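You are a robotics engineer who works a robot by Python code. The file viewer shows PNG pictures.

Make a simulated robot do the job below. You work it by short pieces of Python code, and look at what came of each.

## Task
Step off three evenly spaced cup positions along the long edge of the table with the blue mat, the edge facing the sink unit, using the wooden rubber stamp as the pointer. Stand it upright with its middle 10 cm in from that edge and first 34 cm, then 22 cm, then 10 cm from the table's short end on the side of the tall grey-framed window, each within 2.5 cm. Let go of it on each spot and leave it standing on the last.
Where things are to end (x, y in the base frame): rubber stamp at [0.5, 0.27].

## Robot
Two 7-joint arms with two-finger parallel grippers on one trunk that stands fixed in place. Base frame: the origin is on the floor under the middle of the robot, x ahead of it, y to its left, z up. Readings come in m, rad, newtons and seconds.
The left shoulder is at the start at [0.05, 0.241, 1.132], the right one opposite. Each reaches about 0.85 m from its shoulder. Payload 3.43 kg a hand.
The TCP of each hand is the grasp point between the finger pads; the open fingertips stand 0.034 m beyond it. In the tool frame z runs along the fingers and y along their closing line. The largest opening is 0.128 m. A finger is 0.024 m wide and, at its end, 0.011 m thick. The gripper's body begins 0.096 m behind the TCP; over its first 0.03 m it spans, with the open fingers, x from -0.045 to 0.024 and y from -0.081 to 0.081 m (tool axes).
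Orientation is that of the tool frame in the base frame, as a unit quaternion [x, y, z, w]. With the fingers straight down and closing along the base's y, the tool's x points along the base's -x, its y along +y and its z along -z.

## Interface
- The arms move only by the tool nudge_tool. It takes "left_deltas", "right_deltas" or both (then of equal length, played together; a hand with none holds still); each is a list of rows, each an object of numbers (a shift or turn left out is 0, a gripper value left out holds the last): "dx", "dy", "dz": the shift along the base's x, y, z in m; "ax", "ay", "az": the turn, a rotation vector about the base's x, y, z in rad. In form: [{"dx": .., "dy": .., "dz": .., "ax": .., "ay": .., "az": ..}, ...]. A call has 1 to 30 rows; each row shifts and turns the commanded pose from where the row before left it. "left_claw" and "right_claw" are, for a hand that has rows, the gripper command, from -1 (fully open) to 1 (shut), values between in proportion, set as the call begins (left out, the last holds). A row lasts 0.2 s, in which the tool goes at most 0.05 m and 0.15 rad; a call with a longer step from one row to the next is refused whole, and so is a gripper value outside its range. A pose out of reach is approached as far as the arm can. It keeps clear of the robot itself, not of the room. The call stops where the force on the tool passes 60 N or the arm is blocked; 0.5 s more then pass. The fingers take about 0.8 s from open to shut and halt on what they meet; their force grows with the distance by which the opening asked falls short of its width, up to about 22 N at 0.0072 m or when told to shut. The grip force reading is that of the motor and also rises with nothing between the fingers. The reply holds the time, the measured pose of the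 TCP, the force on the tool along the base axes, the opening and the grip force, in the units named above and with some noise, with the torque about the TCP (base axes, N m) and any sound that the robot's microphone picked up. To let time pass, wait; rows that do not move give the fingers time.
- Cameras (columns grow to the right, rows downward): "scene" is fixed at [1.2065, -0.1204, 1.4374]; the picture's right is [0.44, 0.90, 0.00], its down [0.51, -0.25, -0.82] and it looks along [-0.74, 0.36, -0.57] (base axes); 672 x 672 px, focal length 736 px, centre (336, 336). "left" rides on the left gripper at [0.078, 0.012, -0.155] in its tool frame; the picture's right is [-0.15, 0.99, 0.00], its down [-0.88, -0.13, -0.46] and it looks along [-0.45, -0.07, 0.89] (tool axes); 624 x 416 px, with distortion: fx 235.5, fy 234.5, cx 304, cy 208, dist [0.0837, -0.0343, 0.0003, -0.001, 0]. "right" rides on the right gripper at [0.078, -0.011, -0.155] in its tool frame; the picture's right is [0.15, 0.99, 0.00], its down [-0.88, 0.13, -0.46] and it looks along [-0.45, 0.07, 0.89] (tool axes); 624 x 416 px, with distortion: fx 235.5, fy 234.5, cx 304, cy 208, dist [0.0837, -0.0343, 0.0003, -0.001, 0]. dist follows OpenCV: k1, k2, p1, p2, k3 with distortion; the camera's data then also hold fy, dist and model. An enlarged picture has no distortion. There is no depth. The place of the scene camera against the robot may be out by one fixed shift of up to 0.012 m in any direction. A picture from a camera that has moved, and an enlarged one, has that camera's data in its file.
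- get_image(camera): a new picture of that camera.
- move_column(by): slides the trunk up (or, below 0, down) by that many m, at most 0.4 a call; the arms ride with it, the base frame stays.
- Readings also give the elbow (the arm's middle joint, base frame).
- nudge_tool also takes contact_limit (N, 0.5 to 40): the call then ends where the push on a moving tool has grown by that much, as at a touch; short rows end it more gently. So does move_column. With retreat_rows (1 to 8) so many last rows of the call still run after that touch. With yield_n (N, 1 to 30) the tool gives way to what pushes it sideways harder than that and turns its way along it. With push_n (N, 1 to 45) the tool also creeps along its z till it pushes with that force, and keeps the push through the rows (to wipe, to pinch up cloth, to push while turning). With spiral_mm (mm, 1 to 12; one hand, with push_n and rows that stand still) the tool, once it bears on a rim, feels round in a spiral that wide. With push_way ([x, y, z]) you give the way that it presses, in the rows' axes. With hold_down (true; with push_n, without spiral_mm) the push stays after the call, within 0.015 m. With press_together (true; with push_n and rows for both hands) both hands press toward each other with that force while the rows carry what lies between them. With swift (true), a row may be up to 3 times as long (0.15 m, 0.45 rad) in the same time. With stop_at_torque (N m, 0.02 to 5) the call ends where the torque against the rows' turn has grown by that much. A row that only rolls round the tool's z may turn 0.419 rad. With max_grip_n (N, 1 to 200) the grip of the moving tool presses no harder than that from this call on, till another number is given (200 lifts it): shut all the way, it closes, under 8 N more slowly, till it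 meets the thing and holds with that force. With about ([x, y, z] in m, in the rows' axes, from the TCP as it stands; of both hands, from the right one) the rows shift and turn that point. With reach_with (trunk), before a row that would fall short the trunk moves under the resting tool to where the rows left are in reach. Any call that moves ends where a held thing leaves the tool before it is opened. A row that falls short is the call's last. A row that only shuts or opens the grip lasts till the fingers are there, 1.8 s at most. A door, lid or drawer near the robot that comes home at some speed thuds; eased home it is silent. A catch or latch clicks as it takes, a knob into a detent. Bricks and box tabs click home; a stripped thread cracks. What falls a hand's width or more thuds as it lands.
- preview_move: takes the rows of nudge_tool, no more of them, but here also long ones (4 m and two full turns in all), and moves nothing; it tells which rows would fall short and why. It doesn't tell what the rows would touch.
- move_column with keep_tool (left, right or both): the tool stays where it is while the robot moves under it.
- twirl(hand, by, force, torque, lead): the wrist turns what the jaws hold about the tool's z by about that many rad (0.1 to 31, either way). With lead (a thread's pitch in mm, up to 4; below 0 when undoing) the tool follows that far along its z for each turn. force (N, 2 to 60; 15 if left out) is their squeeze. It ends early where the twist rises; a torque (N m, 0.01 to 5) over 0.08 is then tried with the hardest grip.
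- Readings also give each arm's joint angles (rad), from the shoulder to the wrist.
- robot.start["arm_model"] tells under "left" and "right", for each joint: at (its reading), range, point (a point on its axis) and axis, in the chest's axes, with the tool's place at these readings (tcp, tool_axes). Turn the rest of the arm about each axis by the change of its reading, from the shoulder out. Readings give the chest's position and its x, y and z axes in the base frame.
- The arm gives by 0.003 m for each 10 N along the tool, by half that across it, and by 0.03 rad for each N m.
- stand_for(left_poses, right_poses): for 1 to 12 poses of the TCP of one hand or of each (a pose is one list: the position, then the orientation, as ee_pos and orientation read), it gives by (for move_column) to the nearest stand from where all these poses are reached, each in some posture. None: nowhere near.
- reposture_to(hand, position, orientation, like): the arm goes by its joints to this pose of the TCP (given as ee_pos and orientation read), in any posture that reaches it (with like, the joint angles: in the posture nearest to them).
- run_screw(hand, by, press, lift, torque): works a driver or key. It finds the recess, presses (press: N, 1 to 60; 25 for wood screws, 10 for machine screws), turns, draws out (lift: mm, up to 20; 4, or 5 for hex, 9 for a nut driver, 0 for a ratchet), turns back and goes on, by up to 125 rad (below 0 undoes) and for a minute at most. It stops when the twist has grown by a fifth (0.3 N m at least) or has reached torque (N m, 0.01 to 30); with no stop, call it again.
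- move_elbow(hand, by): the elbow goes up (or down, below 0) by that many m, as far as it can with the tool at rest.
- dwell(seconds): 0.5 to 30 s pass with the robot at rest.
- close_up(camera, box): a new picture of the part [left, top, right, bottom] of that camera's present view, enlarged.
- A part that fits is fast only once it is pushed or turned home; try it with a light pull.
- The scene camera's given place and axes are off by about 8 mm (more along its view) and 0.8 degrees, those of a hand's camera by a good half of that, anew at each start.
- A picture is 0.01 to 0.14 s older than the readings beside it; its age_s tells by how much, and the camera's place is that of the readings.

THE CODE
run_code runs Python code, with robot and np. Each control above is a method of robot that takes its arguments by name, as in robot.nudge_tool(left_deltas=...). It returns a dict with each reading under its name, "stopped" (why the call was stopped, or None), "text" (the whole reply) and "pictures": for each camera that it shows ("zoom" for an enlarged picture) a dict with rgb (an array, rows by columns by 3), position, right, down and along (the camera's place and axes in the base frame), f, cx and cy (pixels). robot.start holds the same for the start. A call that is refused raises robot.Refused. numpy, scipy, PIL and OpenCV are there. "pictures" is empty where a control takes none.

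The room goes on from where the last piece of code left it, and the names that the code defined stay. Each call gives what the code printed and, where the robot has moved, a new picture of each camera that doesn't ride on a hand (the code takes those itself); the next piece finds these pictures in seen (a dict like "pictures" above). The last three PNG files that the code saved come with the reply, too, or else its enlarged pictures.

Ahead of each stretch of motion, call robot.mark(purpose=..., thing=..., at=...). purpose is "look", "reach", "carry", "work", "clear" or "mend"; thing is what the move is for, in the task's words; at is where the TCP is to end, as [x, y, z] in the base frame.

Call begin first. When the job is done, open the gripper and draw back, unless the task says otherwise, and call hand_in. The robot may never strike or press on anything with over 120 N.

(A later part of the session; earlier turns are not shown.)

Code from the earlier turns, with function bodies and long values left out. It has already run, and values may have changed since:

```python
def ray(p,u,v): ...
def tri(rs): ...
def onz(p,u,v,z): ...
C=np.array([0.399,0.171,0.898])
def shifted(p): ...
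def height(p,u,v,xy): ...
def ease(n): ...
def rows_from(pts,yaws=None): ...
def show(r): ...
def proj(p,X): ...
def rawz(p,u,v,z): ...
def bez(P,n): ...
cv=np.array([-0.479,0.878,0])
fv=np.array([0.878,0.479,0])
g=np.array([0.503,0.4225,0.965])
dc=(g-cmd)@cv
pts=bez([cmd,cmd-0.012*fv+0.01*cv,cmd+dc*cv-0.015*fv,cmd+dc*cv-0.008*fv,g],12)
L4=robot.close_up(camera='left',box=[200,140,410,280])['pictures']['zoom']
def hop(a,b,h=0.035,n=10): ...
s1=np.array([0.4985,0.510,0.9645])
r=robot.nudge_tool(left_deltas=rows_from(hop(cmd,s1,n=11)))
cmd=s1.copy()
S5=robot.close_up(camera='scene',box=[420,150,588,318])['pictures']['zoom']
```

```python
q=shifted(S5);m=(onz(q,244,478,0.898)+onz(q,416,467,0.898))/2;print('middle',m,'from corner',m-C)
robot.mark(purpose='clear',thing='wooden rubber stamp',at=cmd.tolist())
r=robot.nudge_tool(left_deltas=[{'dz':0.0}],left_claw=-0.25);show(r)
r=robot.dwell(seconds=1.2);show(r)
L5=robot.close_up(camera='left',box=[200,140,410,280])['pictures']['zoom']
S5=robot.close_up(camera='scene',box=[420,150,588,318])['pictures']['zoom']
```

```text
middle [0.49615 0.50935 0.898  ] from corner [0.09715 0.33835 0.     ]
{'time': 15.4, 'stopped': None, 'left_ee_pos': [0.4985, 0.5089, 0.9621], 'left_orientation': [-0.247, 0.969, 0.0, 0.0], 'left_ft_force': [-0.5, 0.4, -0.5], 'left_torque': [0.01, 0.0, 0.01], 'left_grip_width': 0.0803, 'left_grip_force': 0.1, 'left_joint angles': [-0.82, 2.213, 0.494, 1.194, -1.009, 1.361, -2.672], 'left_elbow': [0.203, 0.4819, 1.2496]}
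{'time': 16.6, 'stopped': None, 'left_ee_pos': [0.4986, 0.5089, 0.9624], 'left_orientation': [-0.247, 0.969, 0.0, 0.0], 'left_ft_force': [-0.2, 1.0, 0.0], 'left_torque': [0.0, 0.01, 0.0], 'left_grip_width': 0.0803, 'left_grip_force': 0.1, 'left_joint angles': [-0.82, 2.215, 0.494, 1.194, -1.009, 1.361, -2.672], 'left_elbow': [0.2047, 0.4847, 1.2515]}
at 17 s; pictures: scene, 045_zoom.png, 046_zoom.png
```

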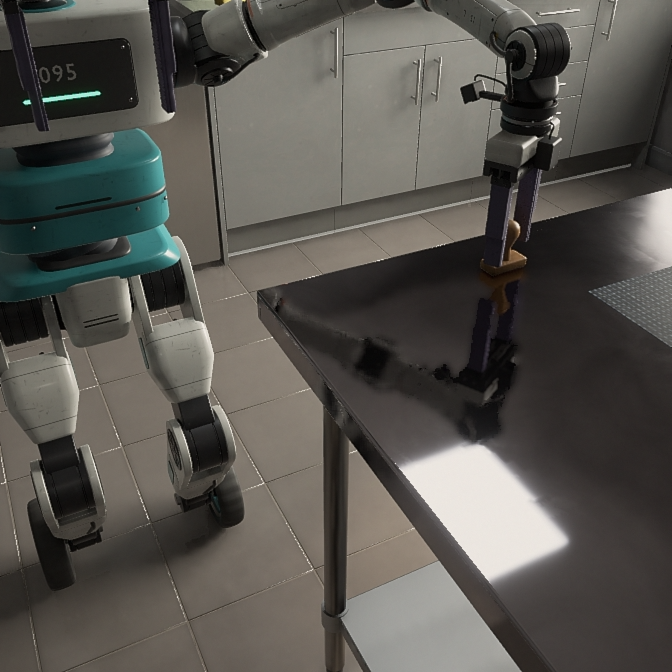

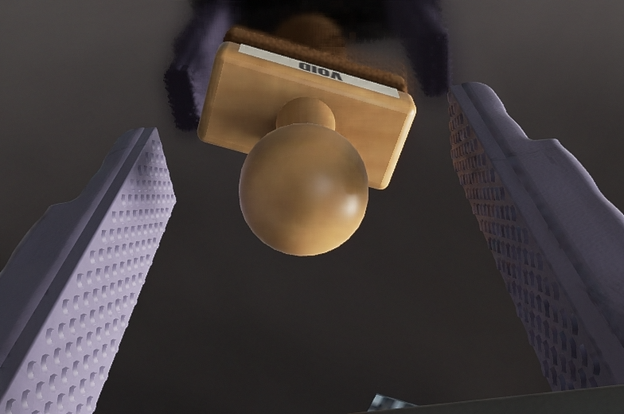

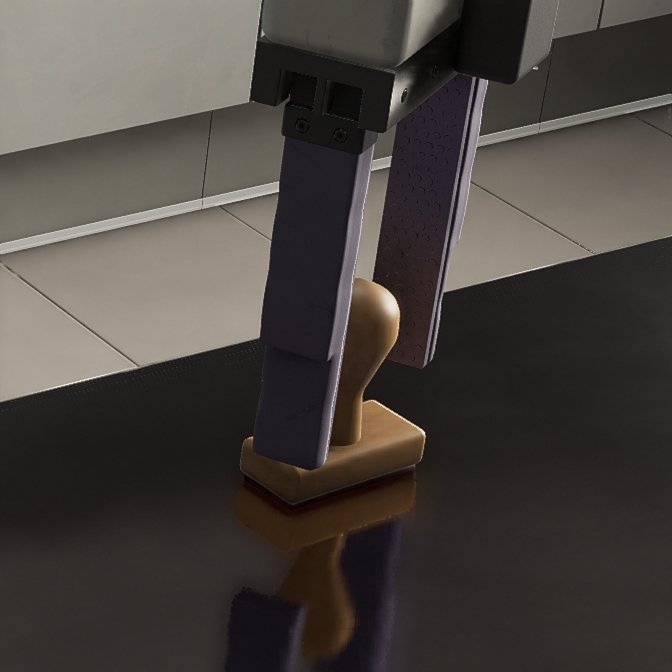

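```python
robot.mark(purpose='reach',thing='wooden rubber stamp',at=cmd.tolist())
r=robot.nudge_tool(left_deltas=[{'dz':0.0}],left_claw=1,max_grip_n=15);show(r)
if 0.026<r['left_grip_width']<0.034:
    s2=np.array([0.4985,0.390,0.9645])
    robot.mark(purpose='carry',thing='wooden rubber stamp',at=s2.tolist())
    r=robot.nudge_tool(left_deltas=rows_from(hop(cmd,s2,n=11)));show(r);cmd=s2.copy()
L6=robot.close_up(camera='left',box=[200,140,410,280])['pictures']['zoom']
S6=robot.close_up(camera='scene',box=[350,160,518,328])['pictures']['zoom']
```

```text
{'time': 19.3, 'stopped': None, 'left_ee_pos': [0.4986, 0.5088, 0.9624], 'left_orientation': [-0.246, 0.969, 0.0, -0.001], 'left_ft_force': [-0.8, 0.1, -0.6], 'left_torque': [0.01, -0.01, 0.02], 'left_grip_width': 0.0301, 'left_grip_force': 13.5, 'left_joint angles': [-0.82, 2.213, 0.496, 1.194, -1.009, 1.361, -2.674], 'left_elbow': [0.2054, 0.4829, 1.2504]}
{'time': 21.9, 'stopped': None, 'left_ee_pos': [0.499, 0.3903, 0.963], 'left_orientation': [-0.247, 0.969, 0.0, -0.001], 'left_ft_force': [0.1, 0.6, -1.4], 'left_torque': [0.02, 0.02, 0.02], 'left_grip_width': 0.0301, 'left_grip_force': 13.5, 'left_joint angles': [-0.782, 2.325, 0.546, 1.477, -1.004, 1.281, -2.34], 'left_elbow': [0.2157, 0.4593, 1.2767]}
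at 22 s; pictures: scene, 050_zoom.png, 051_zoom.png
```

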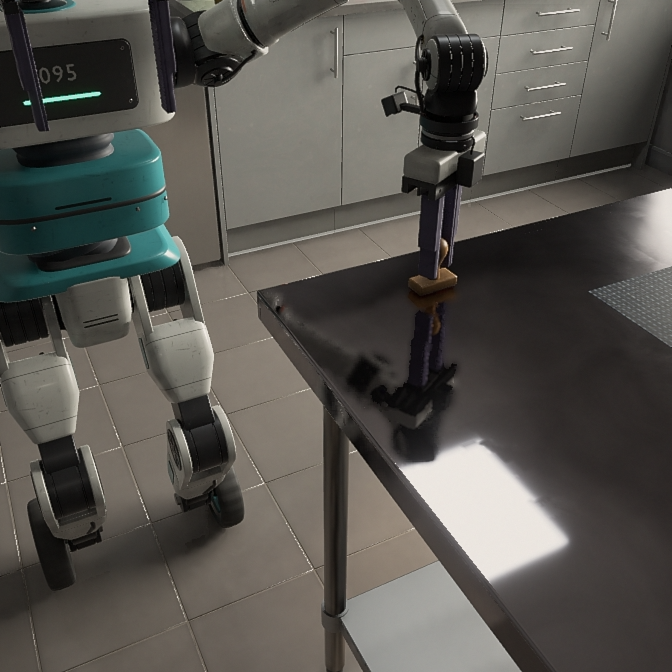

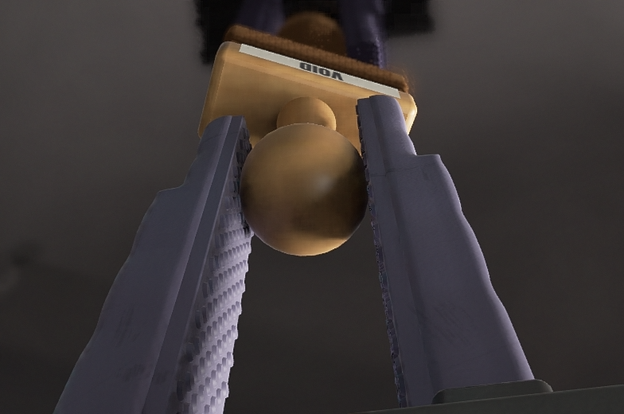

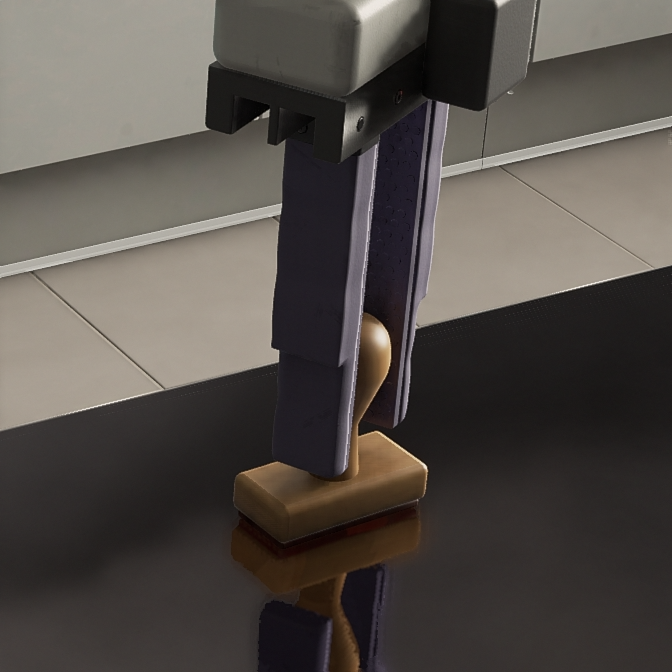

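```python
q=shifted(S6);m=(onz(q,238,513,0.898)+onz(q,419,505,0.898))/2;print('middle',m,'from corner',m-C)
cmd=cmd+[0,0,-0.001]
robot.mark(purpose='carry',thing='wooden rubber stamp',at=cmd.tolist())
r=robot.nudge_tool(left_deltas=[{'dz':-0.001}]);show(r)
robot.mark(purpose='clear',thing='wooden rubber stamp',at=cmd.tolist())
r=robot.nudge_tool(left_deltas=[{'dz':0.0}],left_claw=-0.25);show(r)
r=robot.dwell(seconds=1.2);show(r)
L6=robot.close_up(camera='left',box=[200,140,410,280])['pictures']['zoom']
S6=robot.close_up(camera='scene',box=[350,160,518,328])['pictures']['zoom']
```

```text
middle [0.49635 0.3901  0.898  ] from corner [0.09735 0.2191  0.     ]
{'time': 22.3, 'stopped': None, 'left_ee_pos': [0.4991, 0.3902, 0.9626], 'left_orientation': [-0.247, 0.969, 0.0, 0.0], 'left_ft_force': [-0.9, 1.2, 1.5], 'left_torque': [-0.02, 0.01, 0.02], 'left_grip_width': 0.0301, 'left_grip_force': 13.2, 'left_joint angles': [-0.782, 2.325, 0.546, 1.477, -1.005, 1.279, -2.34], 'left_elbow': [0.2157, 0.4593, 1.2767]}
{'time': 23.3, 'stopped': None, 'left_ee_pos': [0.4992, 0.3902, 0.9616], 'left_orientation': [-0.247, 0.969, 0.0, 0.0], 'left_ft_force': [0.0, 0.3, 0.1], 'left_torque': [0.03, -0.04, 0.01], 'left_grip_width': 0.0797, 'left_grip_force': 0.1, 'left_joint angles': [-0.784, 2.323, 0.546, 1.478, -1.005, 1.276, -2.34], 'left_elbow': [0.2172, 0.4636, 1.2736]}
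{'time': 24.5, 'stopped': None, 'left_ee_pos': [0.4993, 0.3902, 0.9618], 'left_orientation': [-0.247, 0.969, 0.0, 0.0], 'left_ft_force': [0.0, 0.5, 0.2], 'left_torque': [-0.01, 0.0, -0.01], 'left_grip_width': 0.0797, 'left_grip_force': 0.1, 'left_joint angles': [-0.784, 2.323, 0.546, 1.478, -1.005, 1.276, -2.34], 'left_elbow': [0.218, 0.4587, 1.2764]}
at 25 s; pictures: scene, 056_zoom.png, 057_zoom.png
```

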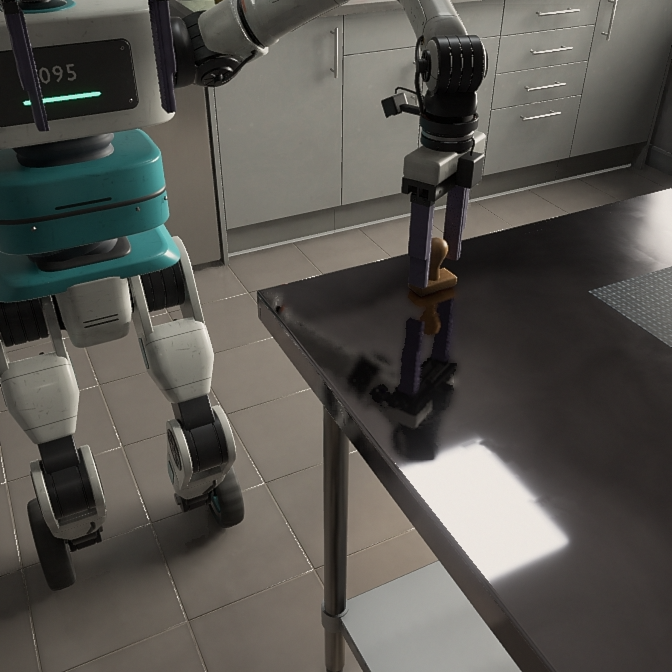

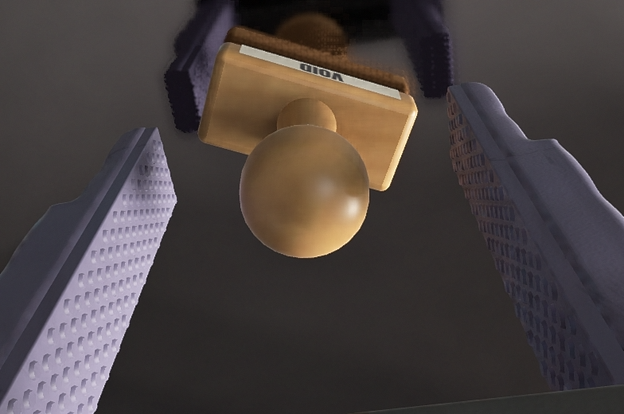

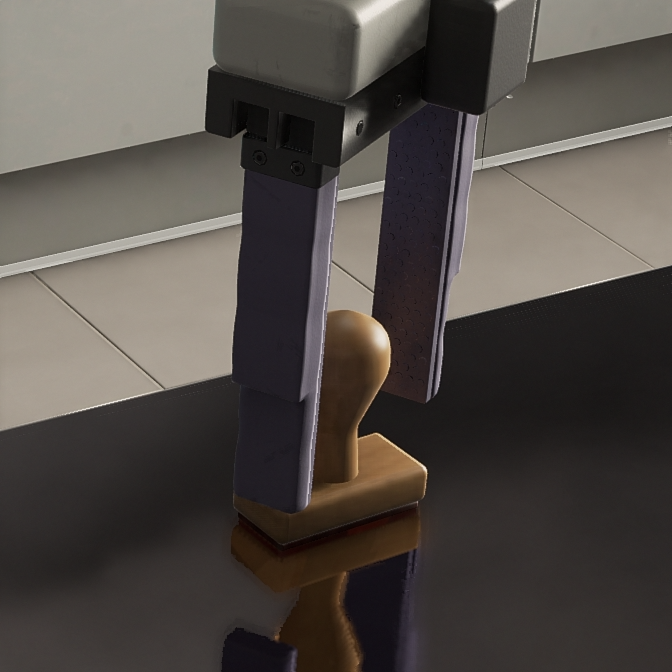

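```python
s3=np.array([0.4995,0.270,0.9627])
rows=rows_from(hop(cmd,s3,n=11))
pv=robot.preview_move(left_deltas=rows)['text'];print(pv)
if 'every row' in pv:
    robot.mark(purpose='reach',thing='wooden rubber stamp',at=cmd.tolist())
    r=robot.nudge_tool(left_deltas=[{'dz':0.0}],left_claw=1,max_grip_n=15);show(r)
    if 0.026<r['left_grip_width']<0.034:
        robot.mark(purpose='carry',thing='wooden rubber stamp',at=s3.tolist())
        r=robot.nudge_tool(left_deltas=rows);show(r);cmd=s3.copy()
L7=robot.close_up(camera='left',box=[200,140,410,280])['pictures']['zoom']
S7=robot.close_up(camera='scene',box=[275,180,443,348])['pictures']['zoom']
```

```text
every row is in reach
{'time': 27.2, 'stopped': None, 'left_ee_pos': [0.4993, 0.3902, 0.9618], 'left_orientation': [-0.247, 0.969, 0.0, 0.0], 'left_ft_force': [0.4, -0.3, 0.8], 'left_torque': [0.02, 0.03, 0.03], 'left_grip_width': 0.0305, 'left_grip_force': 13.2, 'left_joint angles': [-0.784, 2.323, 0.546, 1.478, -1.005, 1.276, -2.34], 'left_elbow': [0.218, 0.4587, 1.2764]}
{'time': 29.7, 'stopped': None, 'left_ee_pos': [0.4976, 0.2683, 0.9617], 'left_orientation': [-0.247, 0.969, 0.0, 0.001], 'left_ft_force': [-0.4, 0.6, 3.5], 'left_torque': [0.0, 0.05, -0.02], 'left_grip_width': 0.0305, 'left_grip_force': 12.8, 'left_joint angles': [-0.885, 2.471, 0.757, 1.597, -1.031, 1.26, -2.023], 'left_elbow': [0.2523, 0.4221, 1.2817]}
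at 30 s; pictures: scene, 062_zoom.png, 063_zoom.png
```

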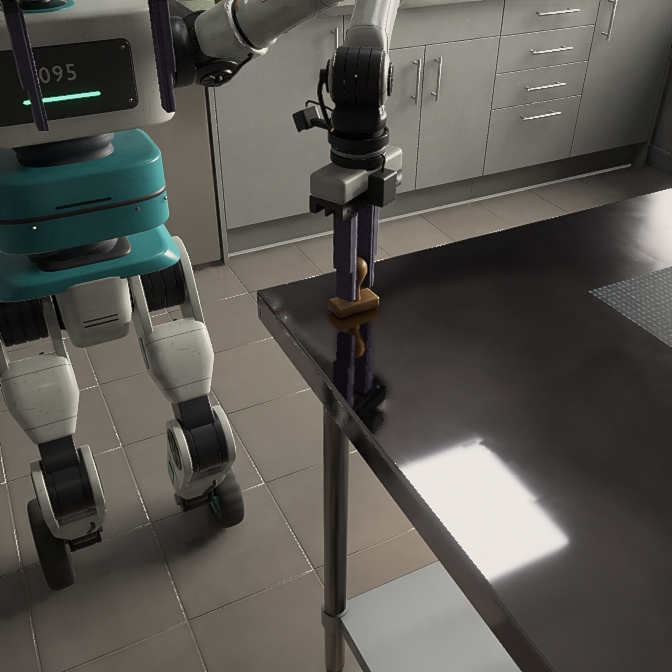

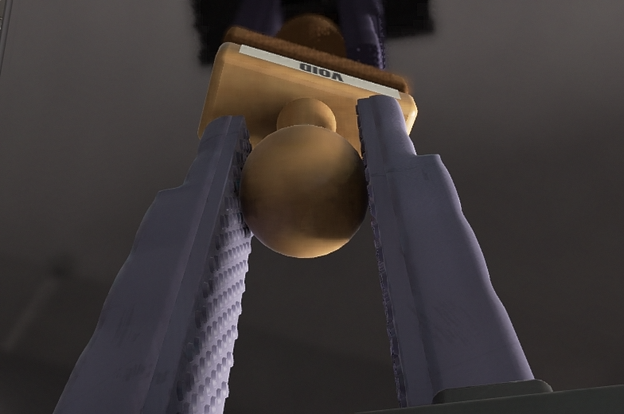

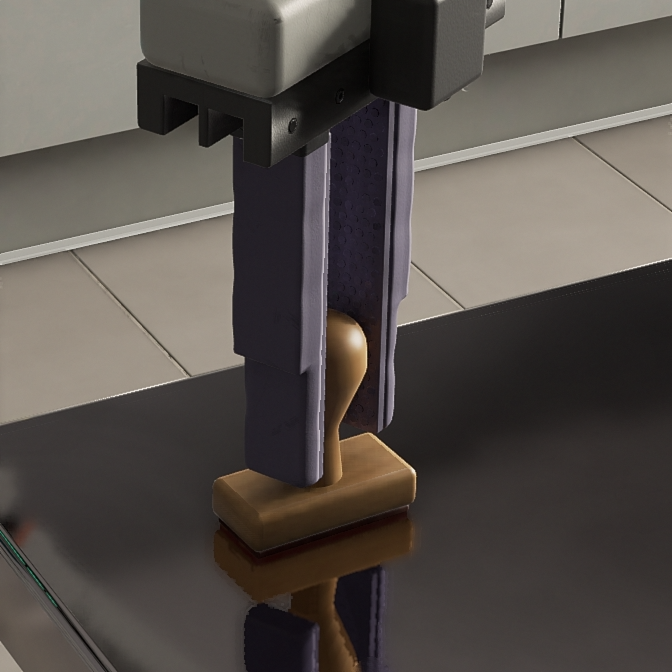

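```python
q=shifted(S7);m=(onz(q,219,520,0.898)+onz(q,409,510,0.898))/2;print('middle',m,'from corner',m-C)
end=cmd+[0,0,0.16]
rows=rows_from([cmd+(end-cmd)*x for x in ease(8)])
pv=robot.preview_move(left_deltas=rows)['text'];print(pv)
robot.mark(purpose='clear',thing='wooden rubber stamp',at=end.tolist())
r=robot.nudge_tool(left_deltas=[{'dz':0.0}],left_claw=-0.25);show(r)
if 'every row' in pv and r['left_grip_width']>0.07:
    r=robot.nudge_tool(left_deltas=rows,left_claw=-1);show(r);cmd=end
L8=robot.close_up(camera='left',box=[170,60,410,220])['pictures']['zoom']
S8=robot.close_up(camera='scene',box=[240,210,408,378])['pictures']['zoom']
```

```text
middle [0.4968  0.26785 0.898  ] from corner [0.0978  0.09685 0.     ]
every row is in reach
{'time': 30.7, 'stopped': None, 'left_ee_pos': [0.4993, 0.2676, 0.9611], 'left_orientation': [-0.247, 0.969, 0.0, 0.001], 'left_ft_force': [-0.8, 0.3, 1.2], 'left_torque': [-0.01, 0.03, 0.01], 'left_grip_width': 0.0807, 'left_grip_force': 0.1, 'left_joint angles': [-0.885, 2.471, 0.756, 1.6, -1.033, 1.255, -2.021], 'left_elbow': [0.2586, 0.4219, 1.2805]}
{'time': 32.7, 'stopped': None, 'left_ee_pos': [0.5001, 0.2665, 1.1213], 'left_orientation': [-0.247, 0.969, 0.0, 0.001], 'left_ft_force': [-0.5, -0.6, -0.4], 'left_torque': [0.03, 0.01, -0.04], 'left_grip_width': 0.1276, 'left_grip_force': 0.1, 'left_joint angles': [-0.728, 2.534, 0.925, 1.335, -0.911, 1.653, -2.114], 'left_elbow': [0.2361, 0.403, 1.3178]}
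at 33 s; pictures: scene, 068_zoom.png, 069_zoom.png
```

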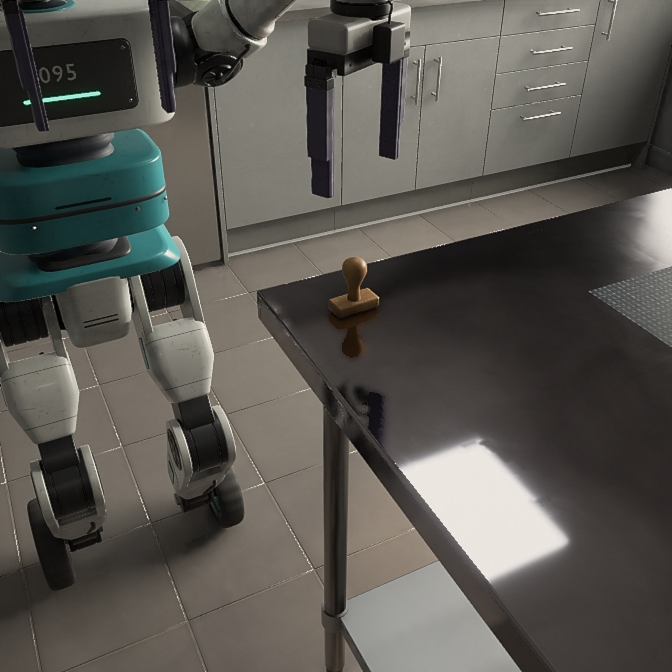

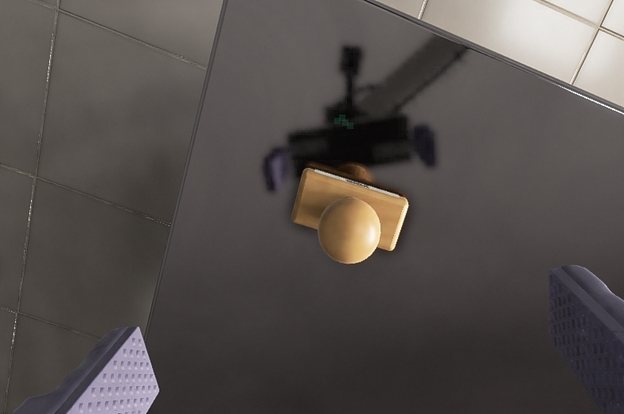

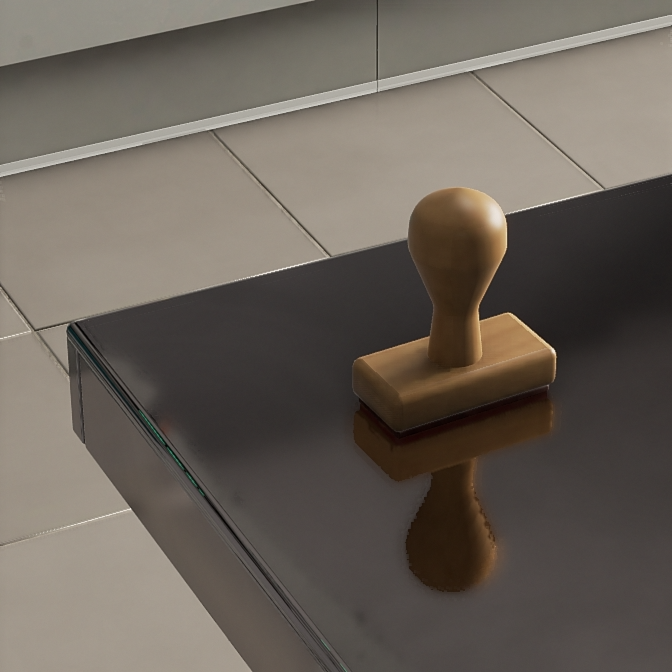

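```python
k=onz(L8,349,231,0.96);e1=onz(L8,500,55,0.898);e2=onz(L8,184,180,0.898)
print(k,'from long edge',k[0]-e1[0],'from short end',k[1]-e2[1])
```

```text
[0.4966 0.2675 0.96  ] from long edge 0.10359999999999997 from short end 0.09630000000000002
at 33 s; pictures: none, as the robot has not moved
```

Request:
hand_in()

```text
Handed in.
```

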